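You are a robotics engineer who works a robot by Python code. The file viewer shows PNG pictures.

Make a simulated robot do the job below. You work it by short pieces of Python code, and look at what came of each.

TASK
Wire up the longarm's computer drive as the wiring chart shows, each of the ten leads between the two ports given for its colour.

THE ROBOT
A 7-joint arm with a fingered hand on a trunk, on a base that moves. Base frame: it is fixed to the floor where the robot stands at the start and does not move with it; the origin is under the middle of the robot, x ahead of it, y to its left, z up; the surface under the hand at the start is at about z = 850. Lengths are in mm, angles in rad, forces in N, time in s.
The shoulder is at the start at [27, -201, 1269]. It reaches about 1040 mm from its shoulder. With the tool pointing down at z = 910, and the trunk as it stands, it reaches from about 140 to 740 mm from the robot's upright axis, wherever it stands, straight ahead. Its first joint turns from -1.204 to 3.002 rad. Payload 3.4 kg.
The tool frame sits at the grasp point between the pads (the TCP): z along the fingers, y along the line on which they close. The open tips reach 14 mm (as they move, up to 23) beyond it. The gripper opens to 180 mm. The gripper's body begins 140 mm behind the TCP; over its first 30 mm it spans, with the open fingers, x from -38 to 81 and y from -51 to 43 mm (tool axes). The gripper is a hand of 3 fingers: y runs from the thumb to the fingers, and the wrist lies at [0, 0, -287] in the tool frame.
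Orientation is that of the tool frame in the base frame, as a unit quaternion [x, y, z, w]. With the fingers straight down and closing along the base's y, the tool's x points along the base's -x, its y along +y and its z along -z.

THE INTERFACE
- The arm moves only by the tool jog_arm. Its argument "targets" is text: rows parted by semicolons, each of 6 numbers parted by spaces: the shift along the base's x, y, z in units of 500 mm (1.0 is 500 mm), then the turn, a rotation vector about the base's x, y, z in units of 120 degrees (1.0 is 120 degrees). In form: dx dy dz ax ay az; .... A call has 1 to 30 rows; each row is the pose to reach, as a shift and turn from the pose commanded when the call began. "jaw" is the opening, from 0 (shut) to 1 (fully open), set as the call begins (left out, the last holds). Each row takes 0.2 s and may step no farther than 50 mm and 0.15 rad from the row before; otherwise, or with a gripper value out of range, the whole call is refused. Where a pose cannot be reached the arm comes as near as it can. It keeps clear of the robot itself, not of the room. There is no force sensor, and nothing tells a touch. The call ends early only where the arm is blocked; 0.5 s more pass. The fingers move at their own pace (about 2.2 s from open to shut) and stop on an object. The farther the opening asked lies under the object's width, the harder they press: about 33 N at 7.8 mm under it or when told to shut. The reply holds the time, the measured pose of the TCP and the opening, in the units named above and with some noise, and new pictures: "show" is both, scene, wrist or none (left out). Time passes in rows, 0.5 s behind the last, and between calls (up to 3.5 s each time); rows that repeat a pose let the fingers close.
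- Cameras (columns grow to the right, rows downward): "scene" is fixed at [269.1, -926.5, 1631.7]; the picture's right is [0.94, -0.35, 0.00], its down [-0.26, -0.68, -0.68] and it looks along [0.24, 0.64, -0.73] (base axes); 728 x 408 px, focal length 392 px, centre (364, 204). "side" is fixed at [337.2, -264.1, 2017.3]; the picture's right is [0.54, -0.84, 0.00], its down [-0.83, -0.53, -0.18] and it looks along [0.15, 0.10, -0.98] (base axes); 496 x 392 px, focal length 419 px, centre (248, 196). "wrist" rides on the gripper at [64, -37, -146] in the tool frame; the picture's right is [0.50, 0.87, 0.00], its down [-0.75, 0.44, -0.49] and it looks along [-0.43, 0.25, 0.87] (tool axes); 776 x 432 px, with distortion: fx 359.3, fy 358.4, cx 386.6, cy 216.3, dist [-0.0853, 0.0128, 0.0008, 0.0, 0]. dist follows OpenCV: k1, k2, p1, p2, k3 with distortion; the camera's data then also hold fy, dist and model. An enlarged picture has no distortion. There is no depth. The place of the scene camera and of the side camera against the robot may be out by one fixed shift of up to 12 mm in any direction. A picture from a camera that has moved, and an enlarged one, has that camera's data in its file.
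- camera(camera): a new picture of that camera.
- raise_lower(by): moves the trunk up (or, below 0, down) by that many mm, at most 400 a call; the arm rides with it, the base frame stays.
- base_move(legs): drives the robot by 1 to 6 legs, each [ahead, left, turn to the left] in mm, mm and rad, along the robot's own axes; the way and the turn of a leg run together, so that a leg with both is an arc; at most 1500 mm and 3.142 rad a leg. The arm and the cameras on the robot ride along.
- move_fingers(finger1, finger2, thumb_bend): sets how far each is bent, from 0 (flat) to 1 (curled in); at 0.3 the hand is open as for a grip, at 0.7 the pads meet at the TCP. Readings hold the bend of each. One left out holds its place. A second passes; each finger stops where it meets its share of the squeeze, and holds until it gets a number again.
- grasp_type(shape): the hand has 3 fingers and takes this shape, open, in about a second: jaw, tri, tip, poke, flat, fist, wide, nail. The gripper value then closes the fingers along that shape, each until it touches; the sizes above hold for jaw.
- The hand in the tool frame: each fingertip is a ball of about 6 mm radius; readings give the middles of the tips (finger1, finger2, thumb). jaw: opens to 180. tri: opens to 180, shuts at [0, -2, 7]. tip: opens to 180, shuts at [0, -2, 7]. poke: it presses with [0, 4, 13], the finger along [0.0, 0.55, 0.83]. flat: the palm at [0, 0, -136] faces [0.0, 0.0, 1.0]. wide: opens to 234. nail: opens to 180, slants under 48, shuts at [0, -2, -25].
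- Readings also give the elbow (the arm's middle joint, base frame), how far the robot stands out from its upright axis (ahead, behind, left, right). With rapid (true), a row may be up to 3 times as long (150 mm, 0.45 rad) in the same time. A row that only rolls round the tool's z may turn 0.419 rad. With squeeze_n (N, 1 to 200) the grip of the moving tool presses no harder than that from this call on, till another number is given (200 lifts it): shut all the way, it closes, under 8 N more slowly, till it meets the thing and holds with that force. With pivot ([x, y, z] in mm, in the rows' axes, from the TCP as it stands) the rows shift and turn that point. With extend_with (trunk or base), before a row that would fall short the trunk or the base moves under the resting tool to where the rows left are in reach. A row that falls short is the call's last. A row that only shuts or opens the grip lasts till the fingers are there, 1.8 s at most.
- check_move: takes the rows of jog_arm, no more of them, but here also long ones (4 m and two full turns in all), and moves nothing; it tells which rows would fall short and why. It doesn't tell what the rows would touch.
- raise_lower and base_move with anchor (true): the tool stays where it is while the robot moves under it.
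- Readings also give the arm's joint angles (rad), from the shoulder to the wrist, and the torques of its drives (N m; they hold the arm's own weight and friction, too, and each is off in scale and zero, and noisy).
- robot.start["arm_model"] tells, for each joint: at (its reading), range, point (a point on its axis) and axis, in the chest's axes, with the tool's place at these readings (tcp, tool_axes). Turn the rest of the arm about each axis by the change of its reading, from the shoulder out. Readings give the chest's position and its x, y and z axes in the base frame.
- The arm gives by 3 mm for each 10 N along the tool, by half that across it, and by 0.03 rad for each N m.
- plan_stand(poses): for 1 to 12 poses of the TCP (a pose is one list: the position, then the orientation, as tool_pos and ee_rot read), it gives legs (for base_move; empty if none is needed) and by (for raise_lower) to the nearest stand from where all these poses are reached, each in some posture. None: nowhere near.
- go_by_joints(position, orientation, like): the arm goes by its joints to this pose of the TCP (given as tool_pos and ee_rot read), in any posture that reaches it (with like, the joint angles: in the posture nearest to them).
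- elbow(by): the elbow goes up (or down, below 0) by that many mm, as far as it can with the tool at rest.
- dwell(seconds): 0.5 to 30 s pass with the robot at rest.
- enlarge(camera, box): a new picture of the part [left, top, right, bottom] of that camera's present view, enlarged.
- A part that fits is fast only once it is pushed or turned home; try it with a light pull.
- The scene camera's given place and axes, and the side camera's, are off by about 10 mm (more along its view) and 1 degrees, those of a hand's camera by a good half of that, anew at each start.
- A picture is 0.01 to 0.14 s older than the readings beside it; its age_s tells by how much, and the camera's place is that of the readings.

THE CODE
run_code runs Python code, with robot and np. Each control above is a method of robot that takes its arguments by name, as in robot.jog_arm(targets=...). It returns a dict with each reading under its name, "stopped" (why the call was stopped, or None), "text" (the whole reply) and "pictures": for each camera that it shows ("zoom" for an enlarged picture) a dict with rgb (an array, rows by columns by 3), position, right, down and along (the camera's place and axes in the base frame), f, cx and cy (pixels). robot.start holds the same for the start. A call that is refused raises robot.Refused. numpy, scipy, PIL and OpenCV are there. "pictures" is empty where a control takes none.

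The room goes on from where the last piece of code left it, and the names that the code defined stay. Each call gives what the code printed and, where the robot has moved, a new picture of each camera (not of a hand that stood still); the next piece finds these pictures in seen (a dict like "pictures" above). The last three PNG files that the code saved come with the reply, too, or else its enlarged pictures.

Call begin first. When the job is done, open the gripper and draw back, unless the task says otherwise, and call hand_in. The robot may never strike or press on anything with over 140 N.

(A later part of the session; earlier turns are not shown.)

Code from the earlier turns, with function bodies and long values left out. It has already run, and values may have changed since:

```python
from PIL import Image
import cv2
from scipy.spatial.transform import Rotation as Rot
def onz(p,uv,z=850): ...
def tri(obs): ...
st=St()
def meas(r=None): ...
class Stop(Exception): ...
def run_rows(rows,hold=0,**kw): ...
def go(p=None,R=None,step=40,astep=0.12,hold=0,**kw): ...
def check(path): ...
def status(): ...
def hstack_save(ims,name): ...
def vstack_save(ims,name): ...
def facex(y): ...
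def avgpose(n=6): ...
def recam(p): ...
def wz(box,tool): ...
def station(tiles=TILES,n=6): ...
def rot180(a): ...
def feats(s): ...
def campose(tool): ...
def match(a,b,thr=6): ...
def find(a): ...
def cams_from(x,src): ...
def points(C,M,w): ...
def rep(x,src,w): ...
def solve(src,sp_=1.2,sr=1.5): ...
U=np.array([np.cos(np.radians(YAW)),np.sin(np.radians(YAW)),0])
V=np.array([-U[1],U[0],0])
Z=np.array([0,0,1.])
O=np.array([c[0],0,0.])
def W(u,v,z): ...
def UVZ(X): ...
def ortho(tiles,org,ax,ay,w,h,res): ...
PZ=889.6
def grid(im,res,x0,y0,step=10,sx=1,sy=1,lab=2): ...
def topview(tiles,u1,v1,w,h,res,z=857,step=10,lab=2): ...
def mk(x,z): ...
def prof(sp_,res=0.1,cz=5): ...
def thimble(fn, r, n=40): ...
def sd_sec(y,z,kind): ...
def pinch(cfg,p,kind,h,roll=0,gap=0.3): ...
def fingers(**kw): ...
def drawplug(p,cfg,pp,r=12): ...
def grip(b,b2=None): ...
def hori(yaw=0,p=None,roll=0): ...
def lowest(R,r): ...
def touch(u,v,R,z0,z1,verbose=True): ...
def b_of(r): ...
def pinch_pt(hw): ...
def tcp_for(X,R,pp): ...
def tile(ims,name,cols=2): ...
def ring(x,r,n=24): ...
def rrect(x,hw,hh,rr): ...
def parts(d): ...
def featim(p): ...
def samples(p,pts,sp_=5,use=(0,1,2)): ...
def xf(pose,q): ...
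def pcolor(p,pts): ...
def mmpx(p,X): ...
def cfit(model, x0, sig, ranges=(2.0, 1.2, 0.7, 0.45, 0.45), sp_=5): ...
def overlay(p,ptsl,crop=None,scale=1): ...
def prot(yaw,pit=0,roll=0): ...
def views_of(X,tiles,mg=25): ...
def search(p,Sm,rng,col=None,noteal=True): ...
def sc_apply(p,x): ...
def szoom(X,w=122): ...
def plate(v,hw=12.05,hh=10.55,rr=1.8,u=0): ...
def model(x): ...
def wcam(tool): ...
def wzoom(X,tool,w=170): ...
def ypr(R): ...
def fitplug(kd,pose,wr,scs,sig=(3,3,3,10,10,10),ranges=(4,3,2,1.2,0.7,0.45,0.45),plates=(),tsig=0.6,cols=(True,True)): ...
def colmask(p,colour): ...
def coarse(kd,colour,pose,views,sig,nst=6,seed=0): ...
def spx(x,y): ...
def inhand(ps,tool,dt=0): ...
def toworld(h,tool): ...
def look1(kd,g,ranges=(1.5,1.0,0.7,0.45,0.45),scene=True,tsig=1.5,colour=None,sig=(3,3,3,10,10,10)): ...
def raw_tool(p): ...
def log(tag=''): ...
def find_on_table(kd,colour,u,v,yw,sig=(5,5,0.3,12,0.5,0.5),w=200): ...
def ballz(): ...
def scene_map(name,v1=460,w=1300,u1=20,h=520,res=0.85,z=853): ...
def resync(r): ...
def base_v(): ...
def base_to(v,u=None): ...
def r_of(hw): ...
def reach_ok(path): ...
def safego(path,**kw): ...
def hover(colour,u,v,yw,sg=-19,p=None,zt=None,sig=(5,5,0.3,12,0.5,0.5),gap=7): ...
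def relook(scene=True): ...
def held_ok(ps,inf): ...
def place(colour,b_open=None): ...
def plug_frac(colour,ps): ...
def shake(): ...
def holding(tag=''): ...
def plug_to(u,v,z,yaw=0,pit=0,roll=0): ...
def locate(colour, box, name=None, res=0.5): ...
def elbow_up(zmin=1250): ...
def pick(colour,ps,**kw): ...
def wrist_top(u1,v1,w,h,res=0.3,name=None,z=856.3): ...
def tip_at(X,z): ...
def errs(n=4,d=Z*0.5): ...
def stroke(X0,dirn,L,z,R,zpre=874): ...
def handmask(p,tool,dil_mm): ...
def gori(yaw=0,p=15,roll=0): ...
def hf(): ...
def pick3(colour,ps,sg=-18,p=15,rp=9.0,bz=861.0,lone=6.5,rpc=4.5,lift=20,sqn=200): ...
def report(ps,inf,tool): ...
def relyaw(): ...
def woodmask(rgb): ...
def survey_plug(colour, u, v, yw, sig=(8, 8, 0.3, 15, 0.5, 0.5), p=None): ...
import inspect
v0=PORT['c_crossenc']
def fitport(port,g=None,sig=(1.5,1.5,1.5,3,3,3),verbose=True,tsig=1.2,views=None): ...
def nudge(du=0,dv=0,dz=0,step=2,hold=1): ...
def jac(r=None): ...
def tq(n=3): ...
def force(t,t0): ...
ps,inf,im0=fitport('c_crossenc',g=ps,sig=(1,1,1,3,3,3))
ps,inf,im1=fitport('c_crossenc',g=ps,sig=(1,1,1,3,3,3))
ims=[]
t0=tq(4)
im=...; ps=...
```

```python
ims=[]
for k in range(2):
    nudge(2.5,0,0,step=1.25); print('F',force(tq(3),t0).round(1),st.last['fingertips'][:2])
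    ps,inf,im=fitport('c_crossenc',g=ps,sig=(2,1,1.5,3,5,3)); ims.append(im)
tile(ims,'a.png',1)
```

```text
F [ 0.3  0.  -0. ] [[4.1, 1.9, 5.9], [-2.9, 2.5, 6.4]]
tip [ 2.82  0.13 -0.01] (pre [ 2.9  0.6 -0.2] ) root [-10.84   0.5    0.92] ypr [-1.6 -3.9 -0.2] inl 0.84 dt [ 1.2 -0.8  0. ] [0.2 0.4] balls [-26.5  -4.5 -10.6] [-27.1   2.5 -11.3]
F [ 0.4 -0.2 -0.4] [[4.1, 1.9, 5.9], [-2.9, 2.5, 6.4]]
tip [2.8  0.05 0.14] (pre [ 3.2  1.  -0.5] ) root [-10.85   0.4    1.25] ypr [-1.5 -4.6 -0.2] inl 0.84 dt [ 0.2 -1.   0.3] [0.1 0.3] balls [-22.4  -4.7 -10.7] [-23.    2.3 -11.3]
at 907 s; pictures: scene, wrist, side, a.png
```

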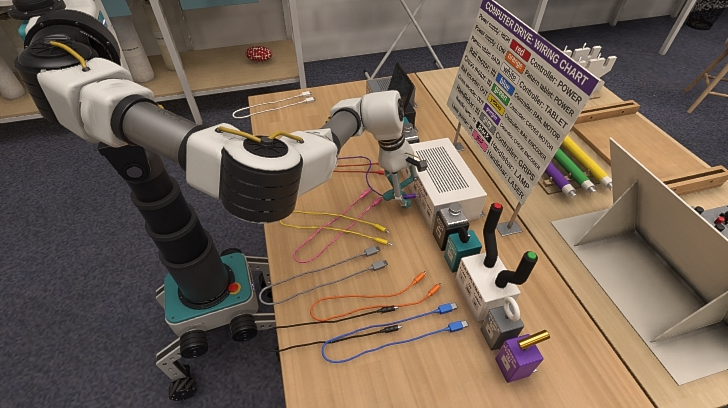

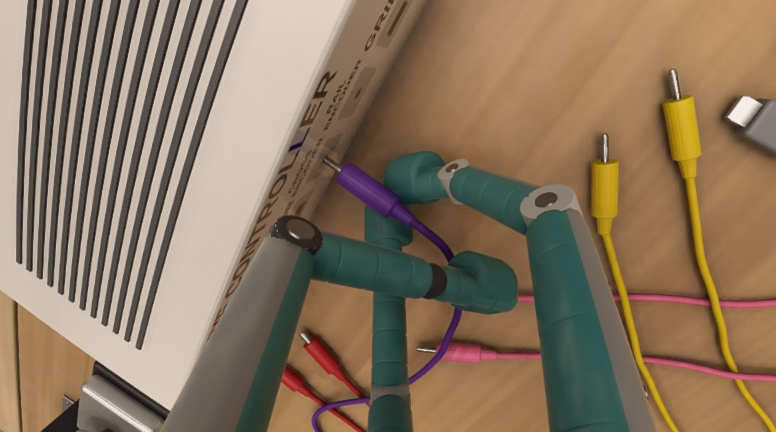

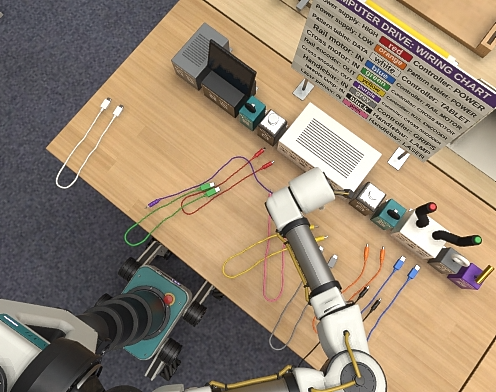

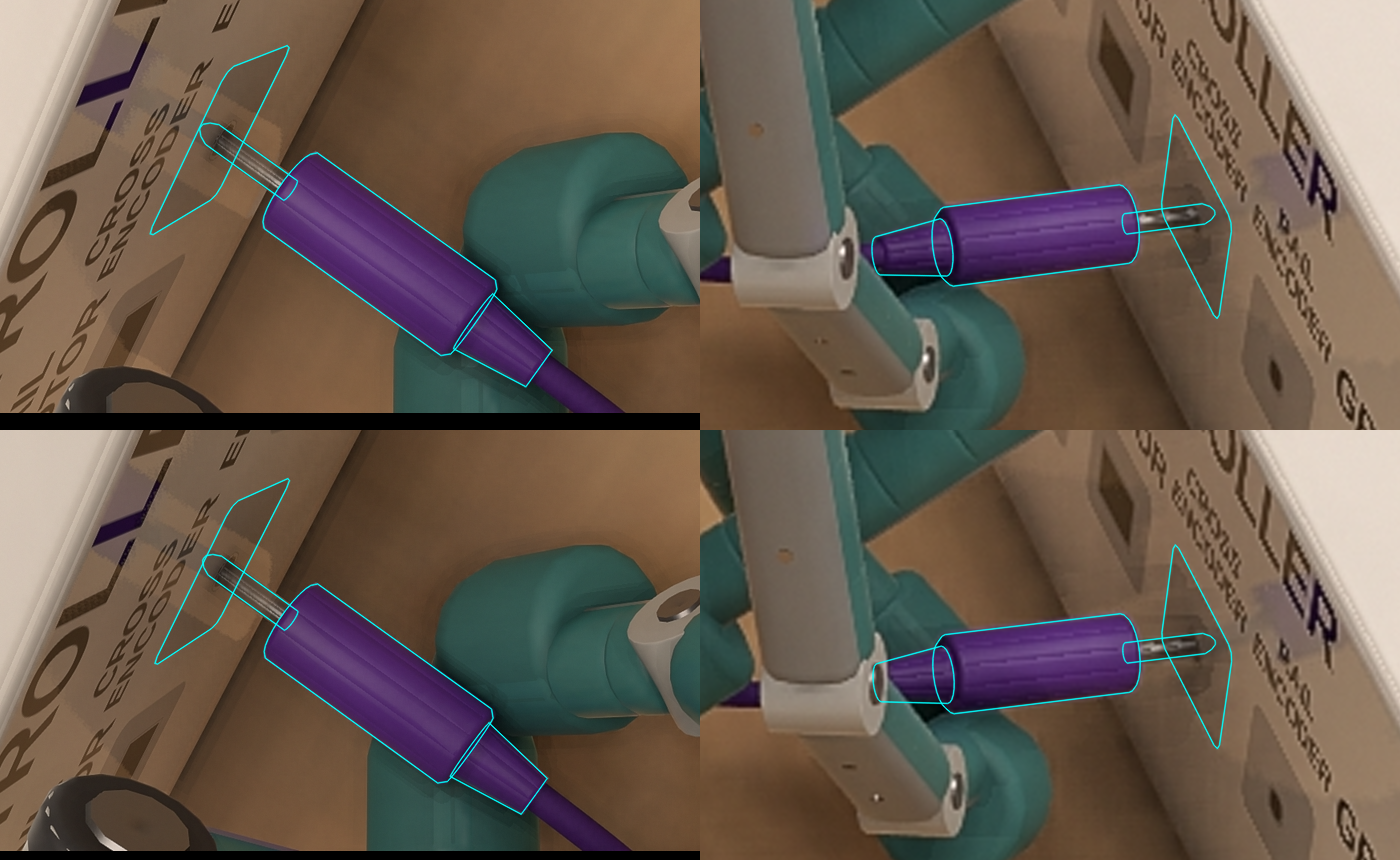

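```python
grip(b_of(19)); st.last=robot.dwell(seconds=0.5)
ps,inf,im0=fitport('c_crossenc',g=(W(-10.8,v0,PZ-1.4),prot(0,7.5)),sig=(1,1,1,3,3,3))
def pinch_err(ps,inf,s,dz,hw=5.8):
    tool=meas(); c=tool[0]+inf['dt']+tool[1].apply([0,(hw+5.2)/0.866*0.5,7.0])
    return xf(ps,[s,0,dz])-c
for k in range(2):
    e=pinch_err(ps,inf,-20,1.0); print('move',UVZ(e+O)); go(st.p+e,step=2,hold=1)
    ps,inf,im1=fitport('c_crossenc',g=ps,sig=(1,1,1,3,3,3))
print(UVZ(pinch_err(ps,inf,-20,1.0)+O))
tile([im0,im1],'a.png',1)
```

```text
tip [ 1.87  0.2  -0.32] (pre [ 2.3  1.2 -1.5] ) root [-11.39   0.42  -3.73] ypr [-0.9 14.4  0.1] inl 0.80 dt [ 0.2 -1.1  0.3] [0.1 0.4] balls [-30.2 -18.3   0.2] [-32.   16.5   0.6]
move [7.19 0.41 1.99]
tip [ 1.59 -0.17  0.48] (pre [ 2.1  0.6 -0.2] ) root [-11.58   0.22  -3.28] ypr [-1.7 15.9  0.3] inl 0.80 dt [ 0.2 -0.3  1.2] [0.1 0.3] balls [-23.  -17.9   1.1] [-25.2  16.8   1.6]
move [ 0.64  0.13 -0.54]
tip [ 1.57 -0.21  0.51] (pre [2.  0.4 0.1] ) root [-11.6    0.19  -3.25] ypr [-1.8 15.9  0.3] inl 0.81 dt [ 0.3 -0.3  1.2] [0.1 0.3] balls [-23.3 -17.5   0.8] [-25.4  17.3   1.3]
[ 0.77 -0.32 -0.15]
at 910 s; pictures: scene, wrist, side, a.png
```

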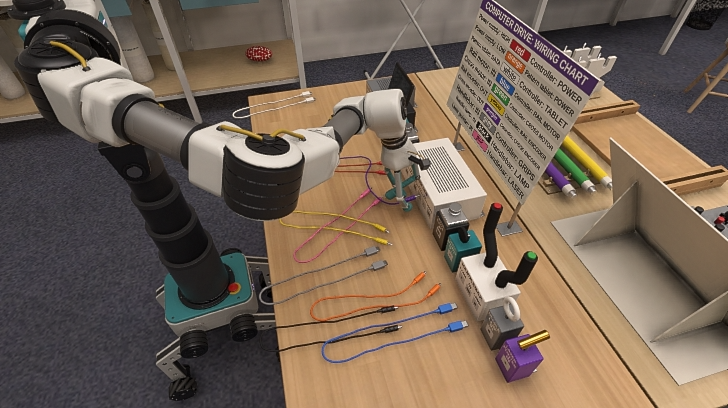

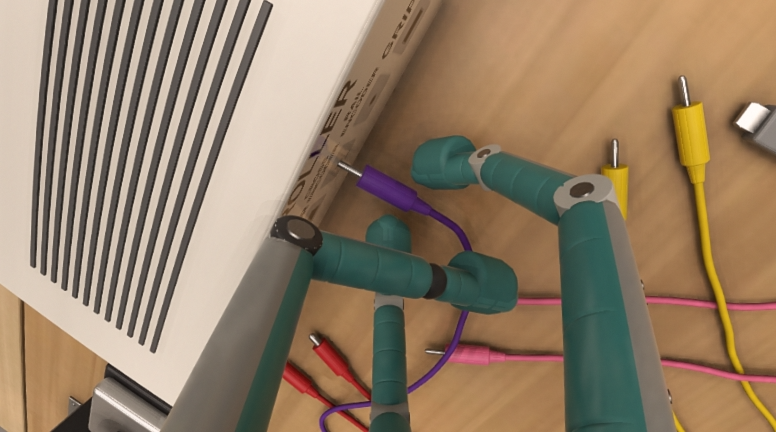

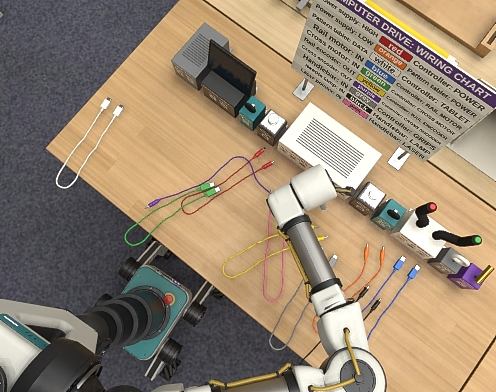

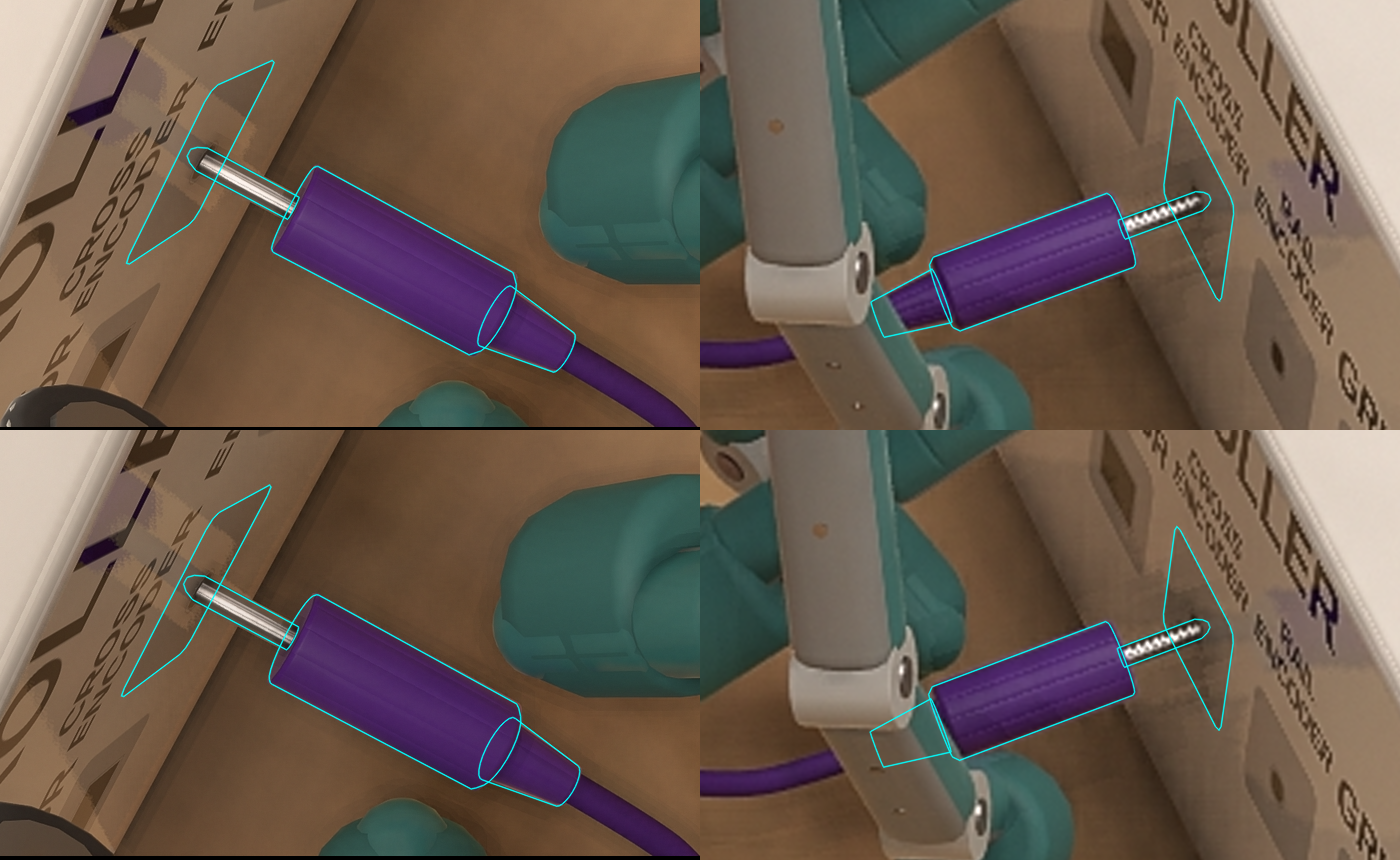

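```python
tool=meas(); wc=wcam(tool)
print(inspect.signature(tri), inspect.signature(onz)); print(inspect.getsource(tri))
sv=szoom(tool[0]+Z*45,122)
im=cv2.resize(sv['rgb'],None,fx=2,fy=2,interpolation=cv2.INTER_CUBIC); Image.fromarray(im).save('a.png')
```

```text
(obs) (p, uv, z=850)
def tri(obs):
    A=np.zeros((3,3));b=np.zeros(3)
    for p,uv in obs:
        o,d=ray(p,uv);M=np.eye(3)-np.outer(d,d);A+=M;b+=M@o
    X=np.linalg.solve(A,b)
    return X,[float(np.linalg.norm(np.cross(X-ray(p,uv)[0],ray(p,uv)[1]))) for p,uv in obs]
at 910 s; pictures: a.png
```

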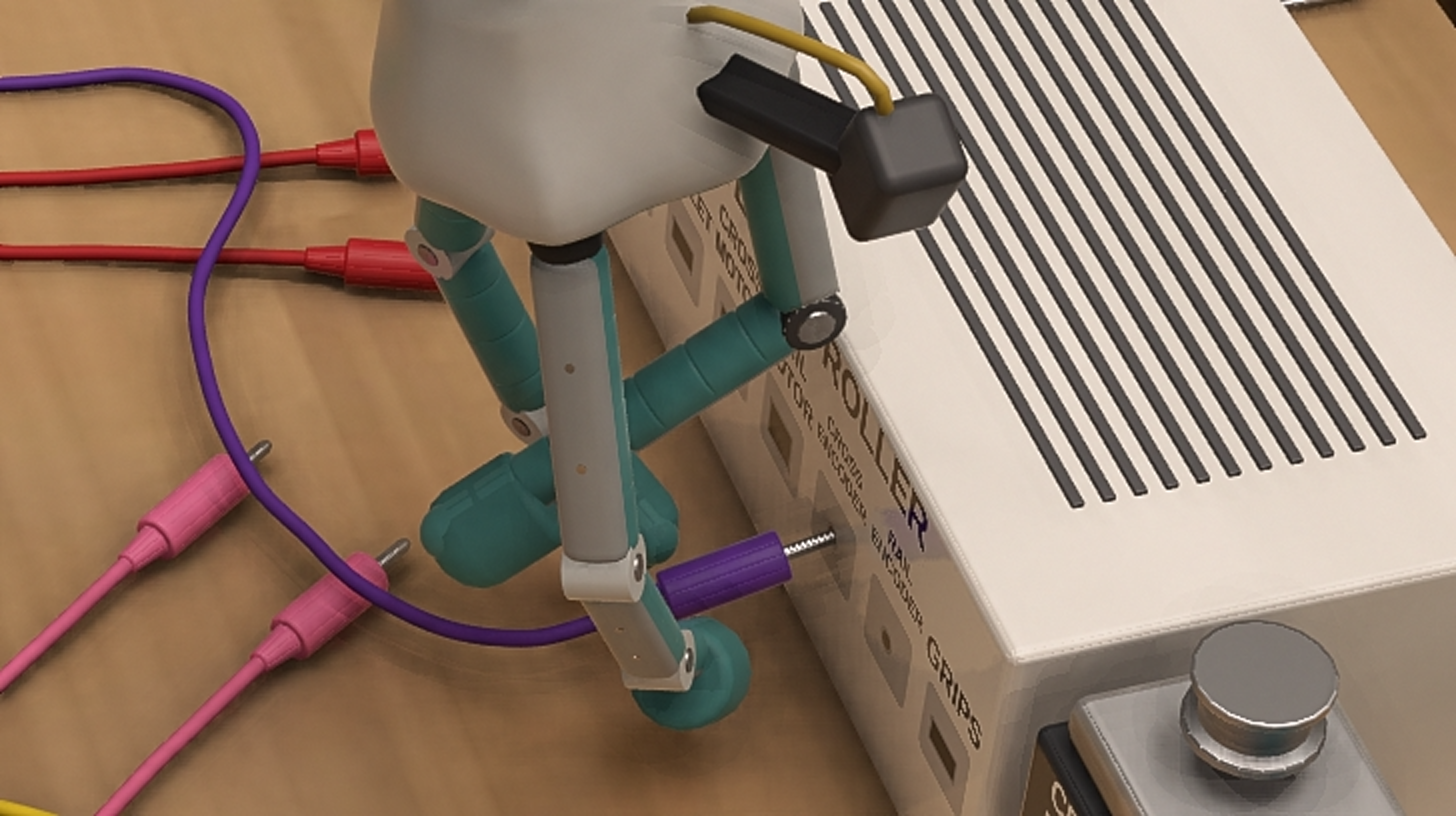

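```python
K,res=tri([(sv,np.array([817/2-.25,326/2-.25])),(wc,np.array([299,231.]))]); print(UVZ(K),res, tool[1].inv().apply(K-tool[0]), UVZ(tool[0]))
```

```text
[ -14.27 -300.88  963.13] [0.17701814752578932, 0.17701814752590847] [  8.87 -31.77 -68.15] [ -27.79 -291.7   889.2 ]
at 910 s; pictures: none, as the robot has not moved
```

```python
t0=tq(3); p0=st.p.copy()
grip(0.71); print(st.last['fingertips'][:2])
rows=[(p0+U*a+Z*b,st.R) for a,b in [(0.3,8.7),(1.5,8.7),(8,8.7),(14,8.7)]]
r=run_rows(rows); log(); print('F',force(np.array(r['joint torques']),t0).round(1))
ps,inf,im1=fitport('c_crossenc',g=(W(-4,v0,PZ),prot(0,1)),sig=(5,1,1,3,3,3))
tile([im1,np.hstack([st.wv['rgb'][:408],st.sv['rgb'][:408]])],'a.png',1)
```

```text
[[10.3, 3.6, 9.4], [-8.9, 3.4, 7.9]]
 t 913.2 err [-5.67 -1.24 -2.42] [0.21 0.6  0.  ] ft [[10.6, 9.1, 9.5], [-8.8, 7.9, 9.7]] [0.67, 0.67] tq [24.57, 0.34, 13.93, -1.92, -3.44, 1.52]
F [10.9  0.1 -0.2]
tip [ 8.1   1.95 -2.15] (pre [ 7.1  0.7 -0.8] ) root [-5.56  2.41 -3.11] ypr [-1.9  4.   0. ] inl 0.73 dt [-0.6  0.3 -2.2] [0.1 0.2] balls [-21.5 -10.5  -0.8] [-20.9   9.   -0.7]
at 913 s; pictures: scene, wrist, side, a.png
```

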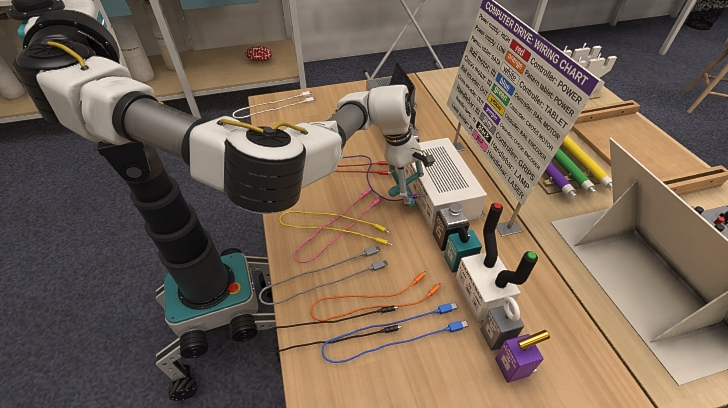

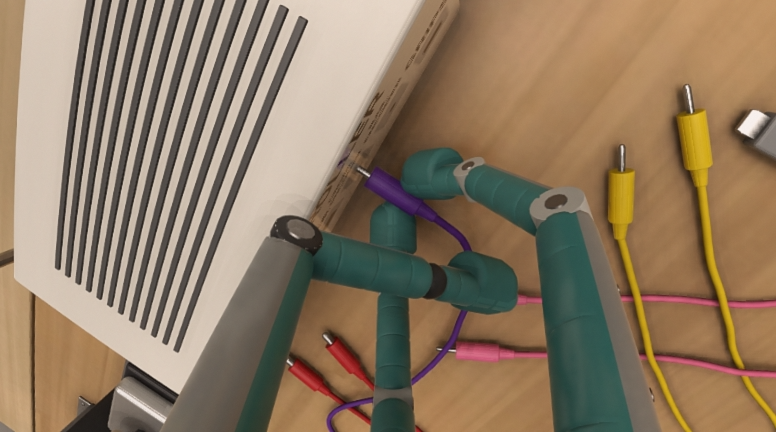

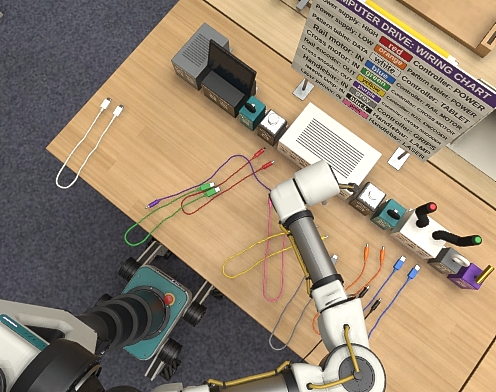

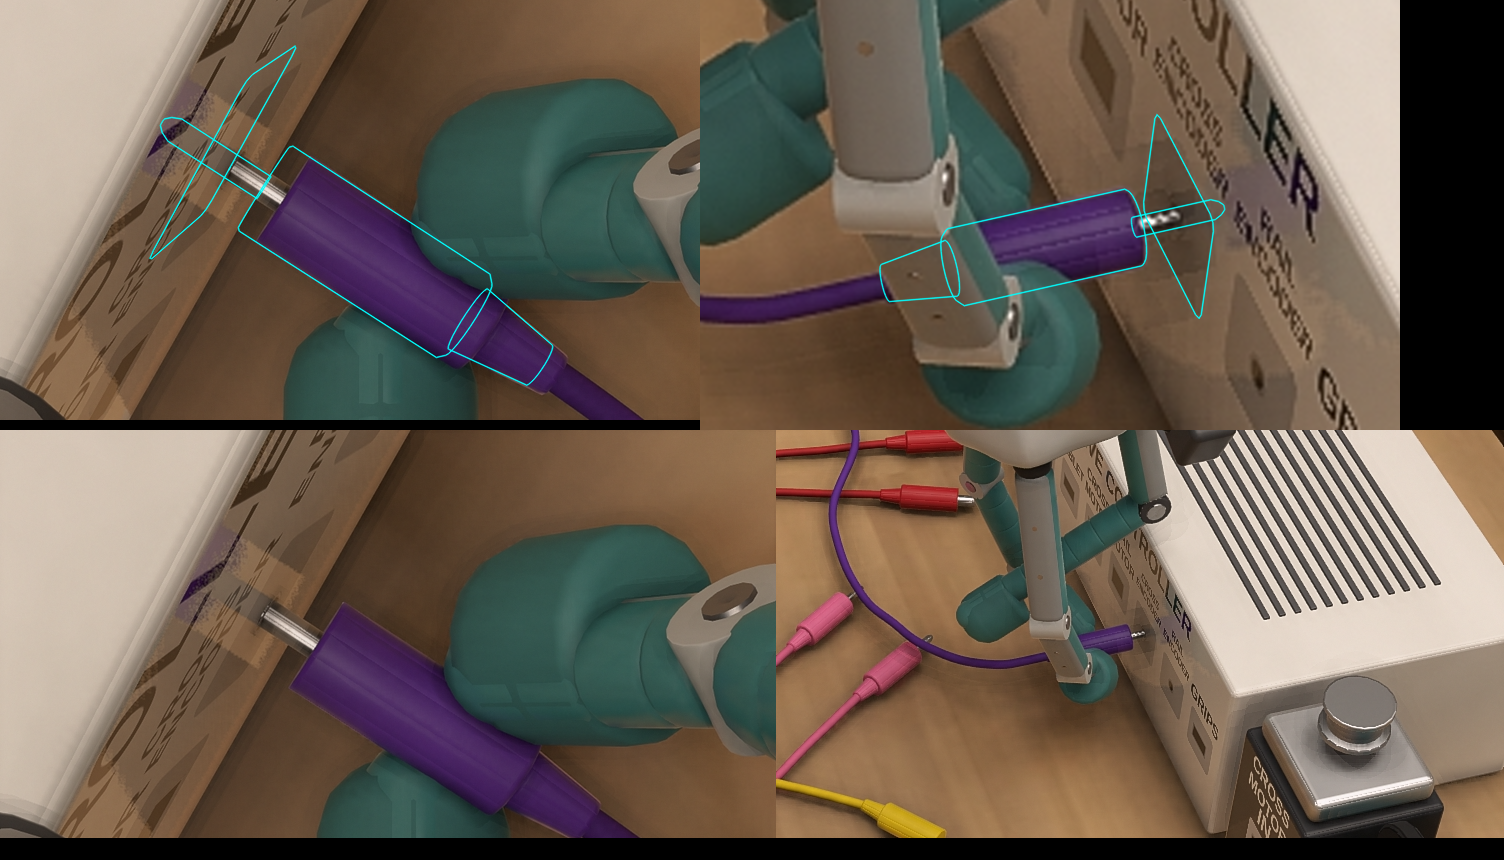

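```python
ps,inf,im1=fitport('c_crossenc',g=(W(-7,v0,PZ-0.3),prot(0,2)),sig=(1,1,1,3,3,3),tsig=0.8)
print('F',force(tq(3),t0).round(1)); log()
ps,inf,im2=fitport('c_crossenc',g=(W(-7,v0,PZ-0.3),prot(0,2)),sig=(1,1,1,3,3,3),tsig=0.8)
tile([im1,im2],'a.png',1)
```

```text
tip [ 6.9  -0.22  0.59] (pre [ 7.   0.8 -0.9] ) root [-6.67  0.61 -1.1 ] ypr [-3.5  7.1  0.1] inl 0.81 dt [ 0.7 -1.4 -0.5] [0.1 0.3] balls [-18.8 -10.8  -0.2] [-18.8   8.7  -0.1]
F [11.7  0.1 -0.7]
 t 914.2 err [-5.37 -1.31 -2.32] [0.22 0.76 0.  ] ft [[10.6, 9.1, 9.5], [-9.0, 9.0, 8.7]] [0.67, 0.67] tq [24.68, 0.03, 13.94, -2.0, -3.55, 1.6]
tip [ 6.9  -0.23  0.59] (pre [ 7.   0.8 -1.1] ) root [-6.67  0.57 -1.09] ypr [-3.4  7.1  0.1] inl 0.82 dt [ 0.9 -1.5 -0.5] [0.1 0.3] balls [-18.4 -10.8  -0.1] [-19.6   8.8   0.8]
at 914 s; pictures: scene, wrist, side, a.png
```

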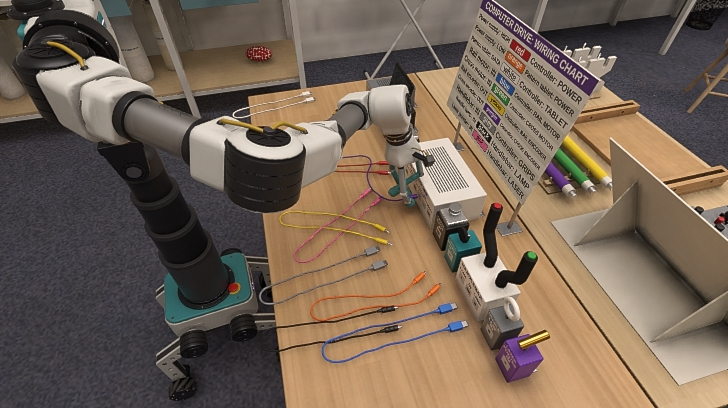

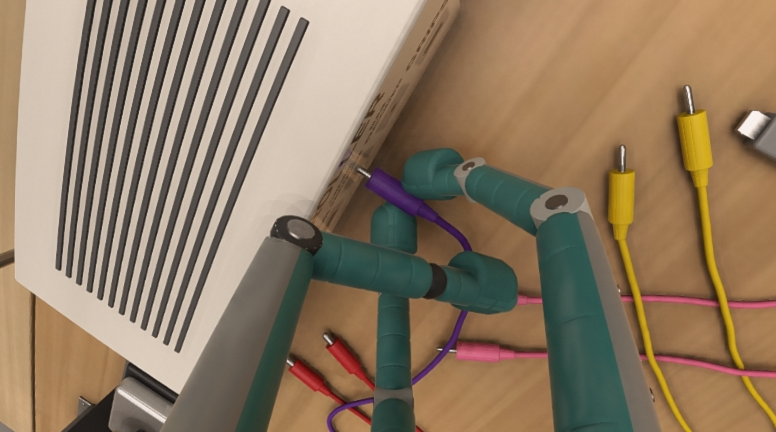

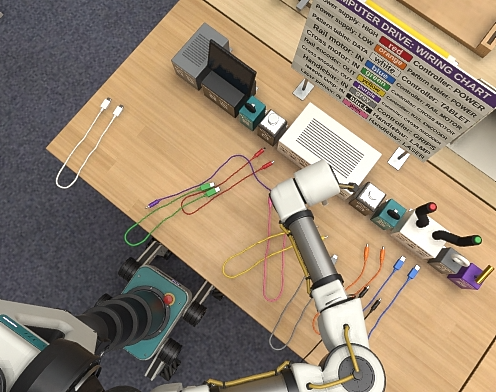

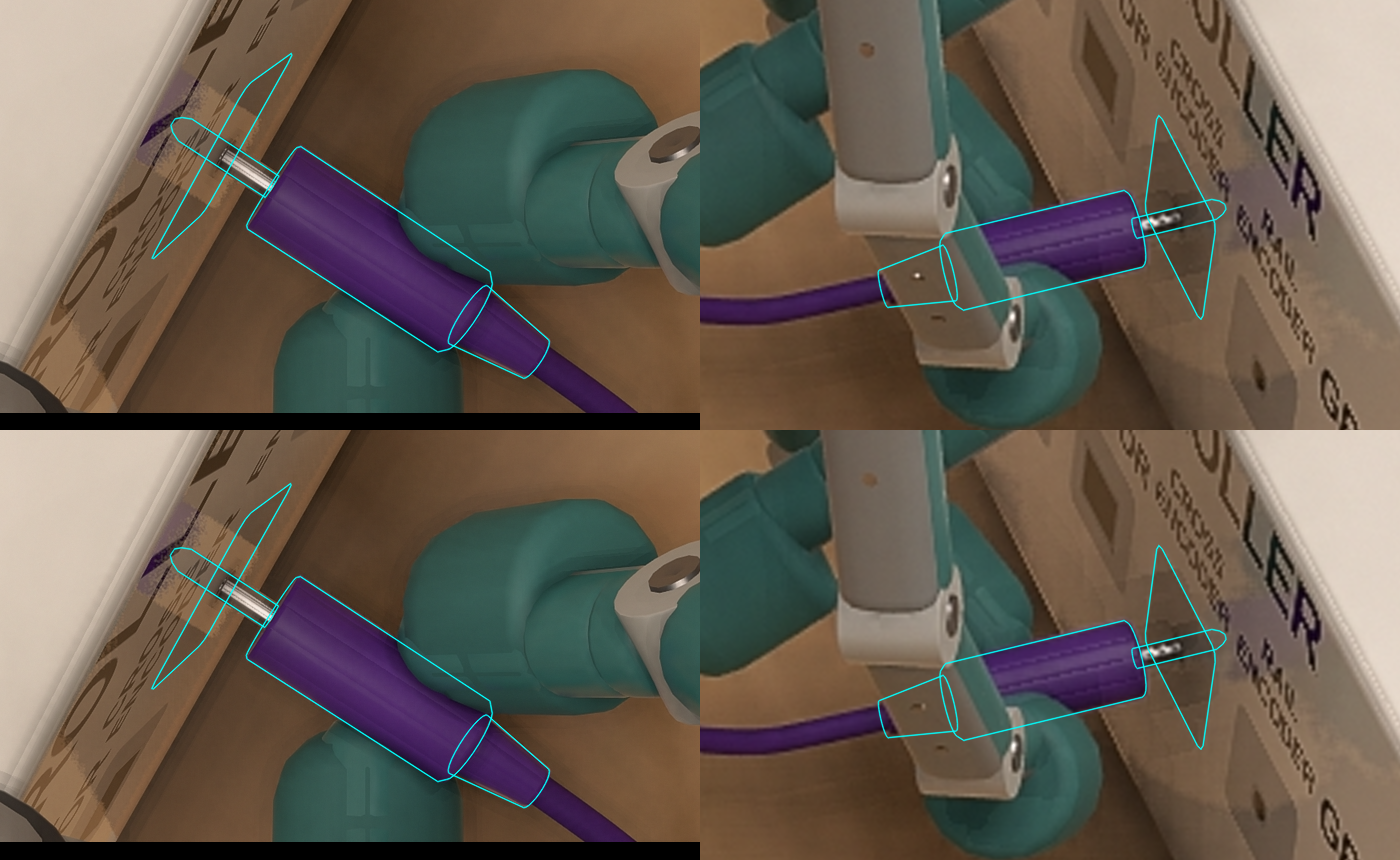

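```python
nudge(0,-1.6,3.2,step=1.2); print('F',force(tq(2),t0).round(1)); log()
ps,inf,im1=fitport('c_crossenc',g=(W(-4,v0,PZ),prot(0,1)),sig=(3,1,1,3,3,3),tsig=0.8)
ps,inf,im2=fitport('c_crossenc',g=ps,sig=(1,1,1,3,3,3),tsig=0.8)
tile([im2,np.hstack([st.wv['rgb'][:408],st.sv['rgb'][:408]])],'a.png',1)
```

```text
F [ 9.2 -1.   1.5]
 t 915.6 err [-5.39 -3.53 -2.72] [0.2  0.59 0.08] ft [[9.8, 8.0, 9.3], [-9.0, 9.0, 8.7]] [0.67, 0.67] tq [24.28, 1.36, 14.11, -1.73, -3.43, 1.18]
tip [ 7.48 -0.97  2.2 ] (pre [ 8.4 -0.8  1.7] ) root [-6.12 -0.67  0.59] ypr [-1.3  6.8  0. ] inl 0.68 dt [ 0.6 -0.2  0.4] [0.  0.2] balls [-18.2 -10.7   2.2] [-19.7   8.1   2.7]
tip [ 7.44 -1.01  2.3 ] (pre [ 8.3 -1.1  2.4] ) root [-6.15 -0.68  0.61] ypr [-1.4  7.1  0. ] inl 0.69 dt [ 0.6 -0.2  0.4] [0.1 0.2] balls [-18.2 -10.7   2.2] [-19.7   8.1   2.8]
at 916 s; pictures: scene, wrist, side, a.png
```

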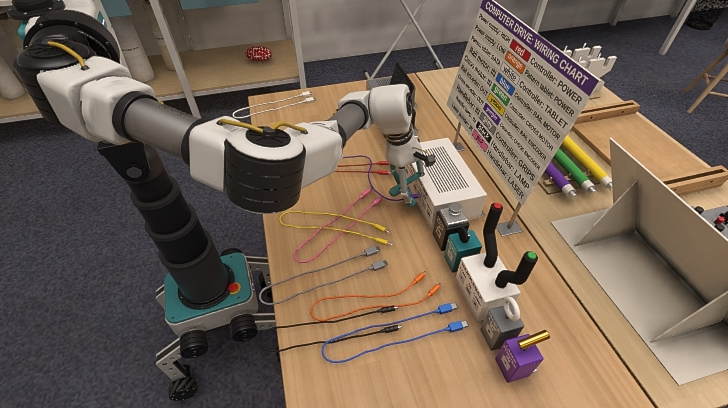

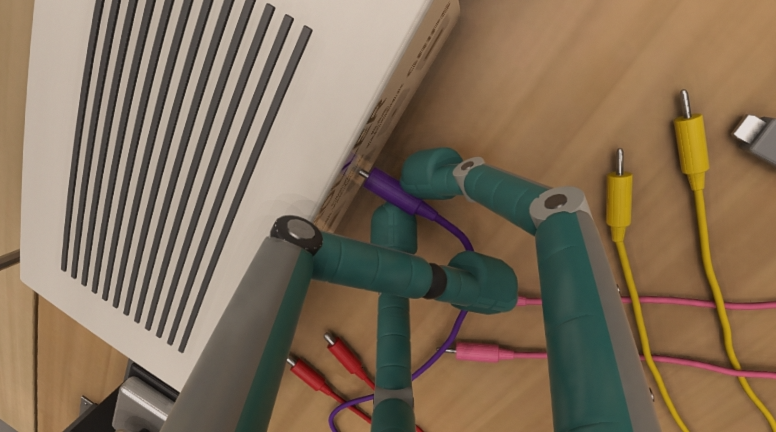

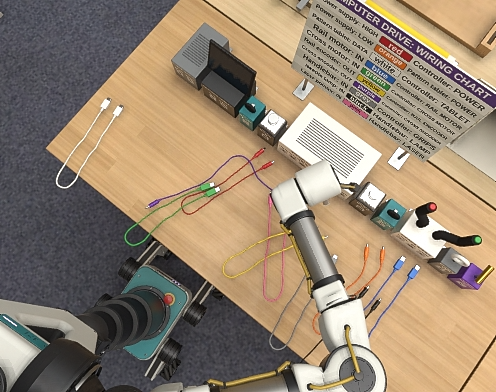

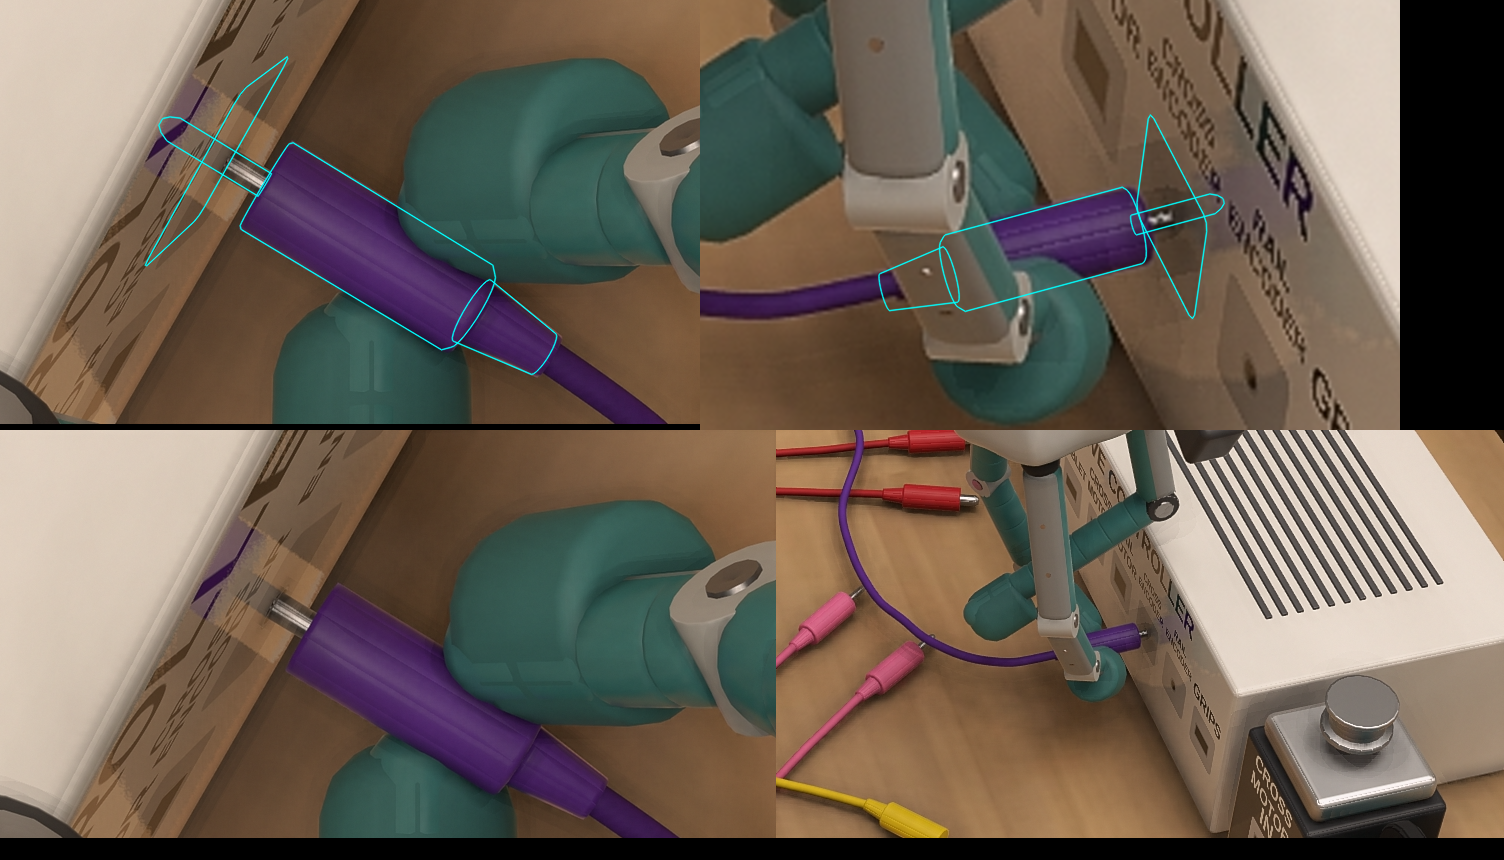

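```python
def turn_about(C,dyaw=0,dpit=0,shift=(0,0,0),astep=0.03,step=1.5):
    Q=Rot.from_rotvec(Z*np.radians(dyaw))*Rot.from_rotvec(-V*np.radians(dpit))
    c=C-(meas()[0]-st.p)
    go(c+Q.apply(st.p-c)+U*shift[0]+V*shift[1]+Z*shift[2],Q*st.R,astep=astep,step=step,hold=1)
turn_about(W(0,v0,PZ),1.0,-5.5,(0,0.3,-1.0)); print('F',force(tq(2),t0).round(1)); log()
ps,inf,im1=fitport('c_crossenc',g=(W(-4,v0,PZ),prot(0,1)),sig=(3,1,1,3,3,3),tsig=0.8)
ps,inf,im2=fitport('c_crossenc',g=ps,sig=(1,1,1,3,3,3),tsig=0.8)
tile([im2,np.hstack([st.wv['rgb'][:408],st.sv['rgb'][:408]])],'a.png',1)
```

```text
F [ 9.2 -0.6  2.7]
 t 917.5 err [-4.76 -1.51 -3.37] [0.22 0.4  0.24] ft [[9.8, 8.0, 9.3], [-9.0, 9.0, 8.7]] [0.67, 0.67] tq [25.66, 0.23, 14.25, -1.75, -3.36, 1.42]
tip [ 9.54  0.65 -0.5 ] (pre [ 9.3  0.6 -0.2] ) root [-4.16  0.57 -0.42] ypr [ 0.4 -0.3 -0. ] inl 0.74 dt [ 1.9 -1.   0.1] [0.1 0.3] balls [-18.3 -10.3   1.3] [-19.7   8.5   1.8]
tip [ 9.57  0.92 -0.85] (pre [ 9.3  0.9 -0.4] ) root [-4.12  0.8  -0.69] ypr [ 0.5 -0.7 -0. ] inl 0.75 dt [ 1.9 -0.9  0.2] [0.1 0.3] balls [-18.4 -10.4   1.6] [-19.7   8.4   2.1]
at 917 s; pictures: scene, wrist, side, a.png
```

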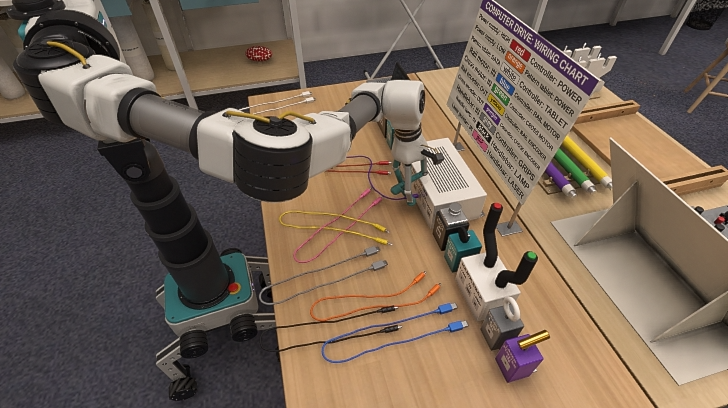

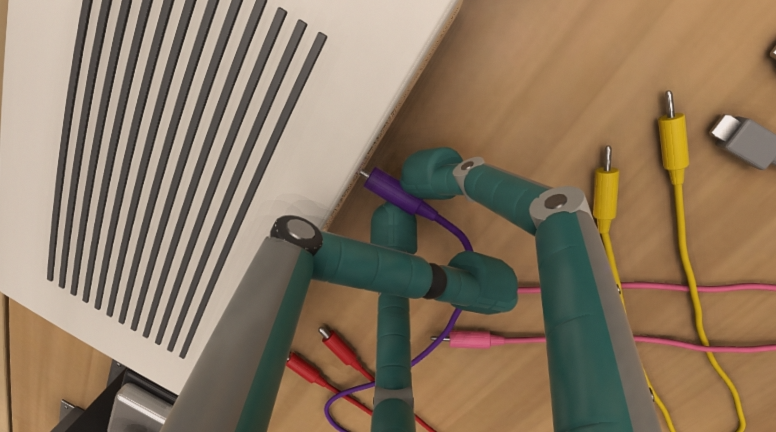

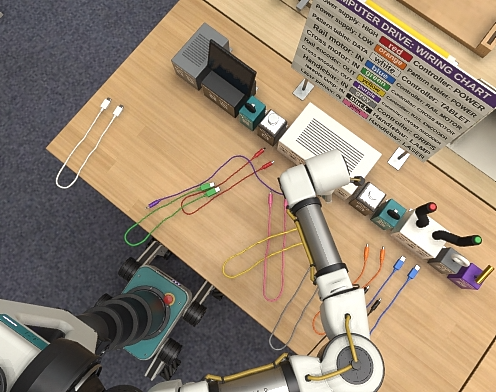

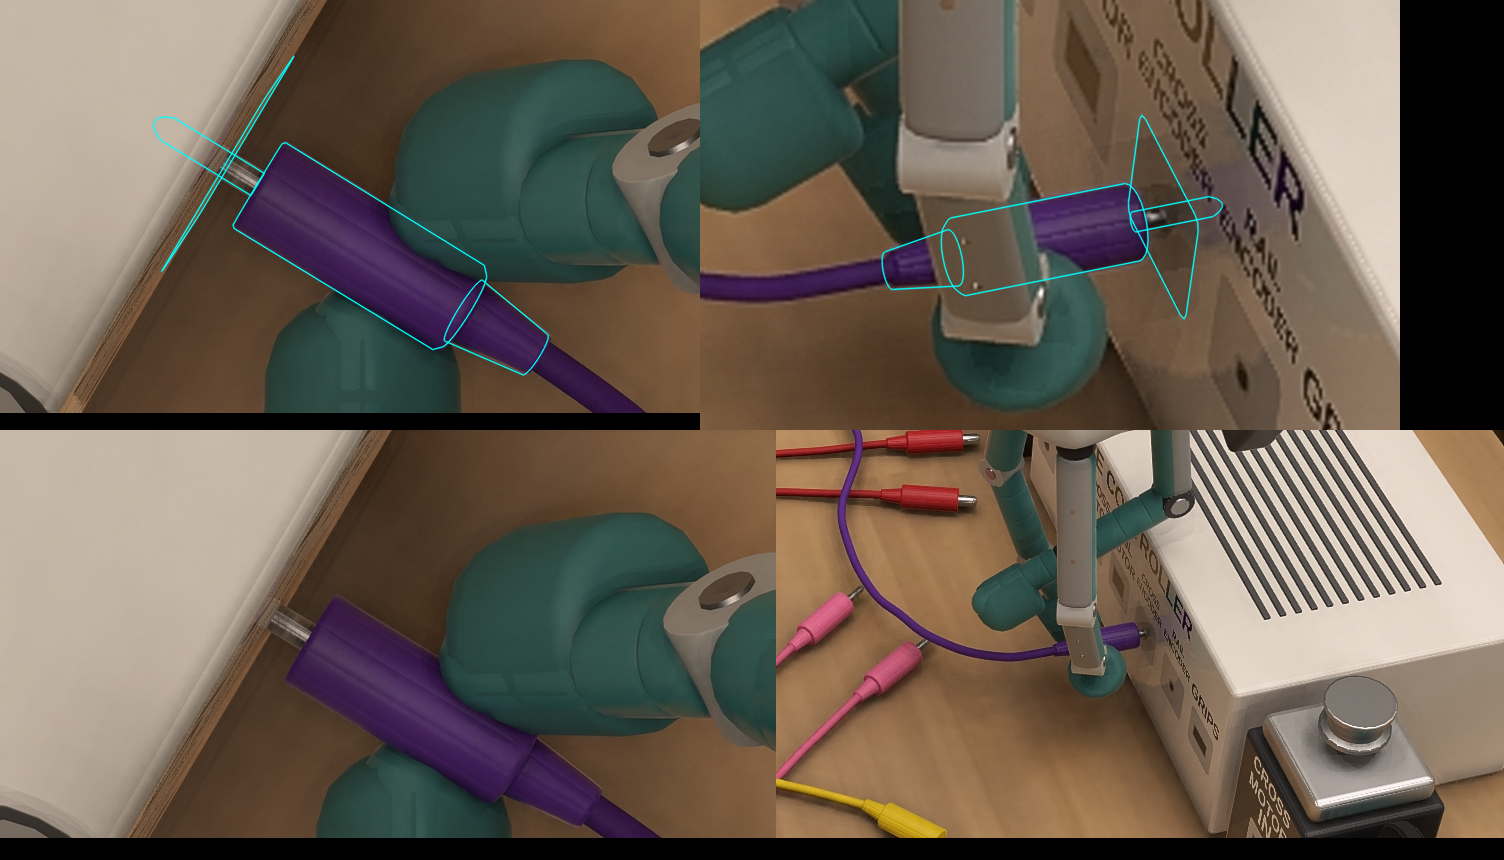

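```python
ims=[]
for k in range(4):
    nudge(2,0,0,step=1); F=force(tq(2),t0); print('F',F.round(1),st.last['fingertips'][:2])
    ps,inf,im=fitport('c_crossenc',g=(ps[0]+U*min(1.8,-0.3-inf['root'][0]),prot(0)),sig=(1.5,.5,.5,2,2,2),tsig=0.8); ims.append(im)
    if F[0]>14: break
tile(ims[-2:]+[np.hstack([st.wv['rgb'][:408],st.sv['rgb'][:408]])],'a.png',1)
```

```text
F [11.1 -1.1  1.4] [[9.2, 9.7, 8.8], [-9.0, 9.0, 8.7]]
tip [11.72  1.61 -2.06] (pre [10.3  1.3 -1.6] ) root [-1.96  1.12 -1.69] ypr [ 2.1 -1.5  0. ] inl 0.75 dt [ 0.1  0.8 -0.3] [0.1 0.3] balls [-23.4  -9.7   1.2] [-22.5   8.5   1.5]
F [12.5 -0.7  1.7] [[8.9, 8.5, 9.4], [-9.2, 9.7, 9.4]]
tip [13.55  2.72 -3.6 ] (pre [11.5  2.2 -2.8] ) root [-0.13  2.23 -3.02] ypr [ 2.  -2.4 -0. ] inl 0.66 dt [ 0.3  0.6 -1.2] [0.1 0.3] balls [-21.4  -9.9   1.6] [-22.3   8.3   1.4]
F [10.3 -0.1  1.2] [[8.9, 8.5, 9.4], [-10.4, 10.0, 10.1]]
tip [13.34  2.41 -2.65] (pre [11.5  2.1 -2.7] ) root [-0.36  2.45 -2.75] ypr [-0.2  0.4 -0. ] inl 0.72 dt [ 2.3  0.4 -0.2] [0.  0.1] balls [-16.  -10.6   3.3] [-17.8   8.6   2.4]
F [12.2 -0.6  1.8] [[8.9, 8.5, 9.4], [-10.4, 10.0, 10.1]]
tip [13.23  2.31 -2.46] (pre [11.2  2.  -2.5] ) root [-0.47  2.38 -2.45] ypr [-0.3 -0.  -0. ] inl 0.69 dt [ 2.1  0.6 -0.2] [-0.  0.] balls [-14.7 -10.9   3.7] [-16.6   8.4   2.8]
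at 922 s; pictures: scene, wrist, side, a.png
```

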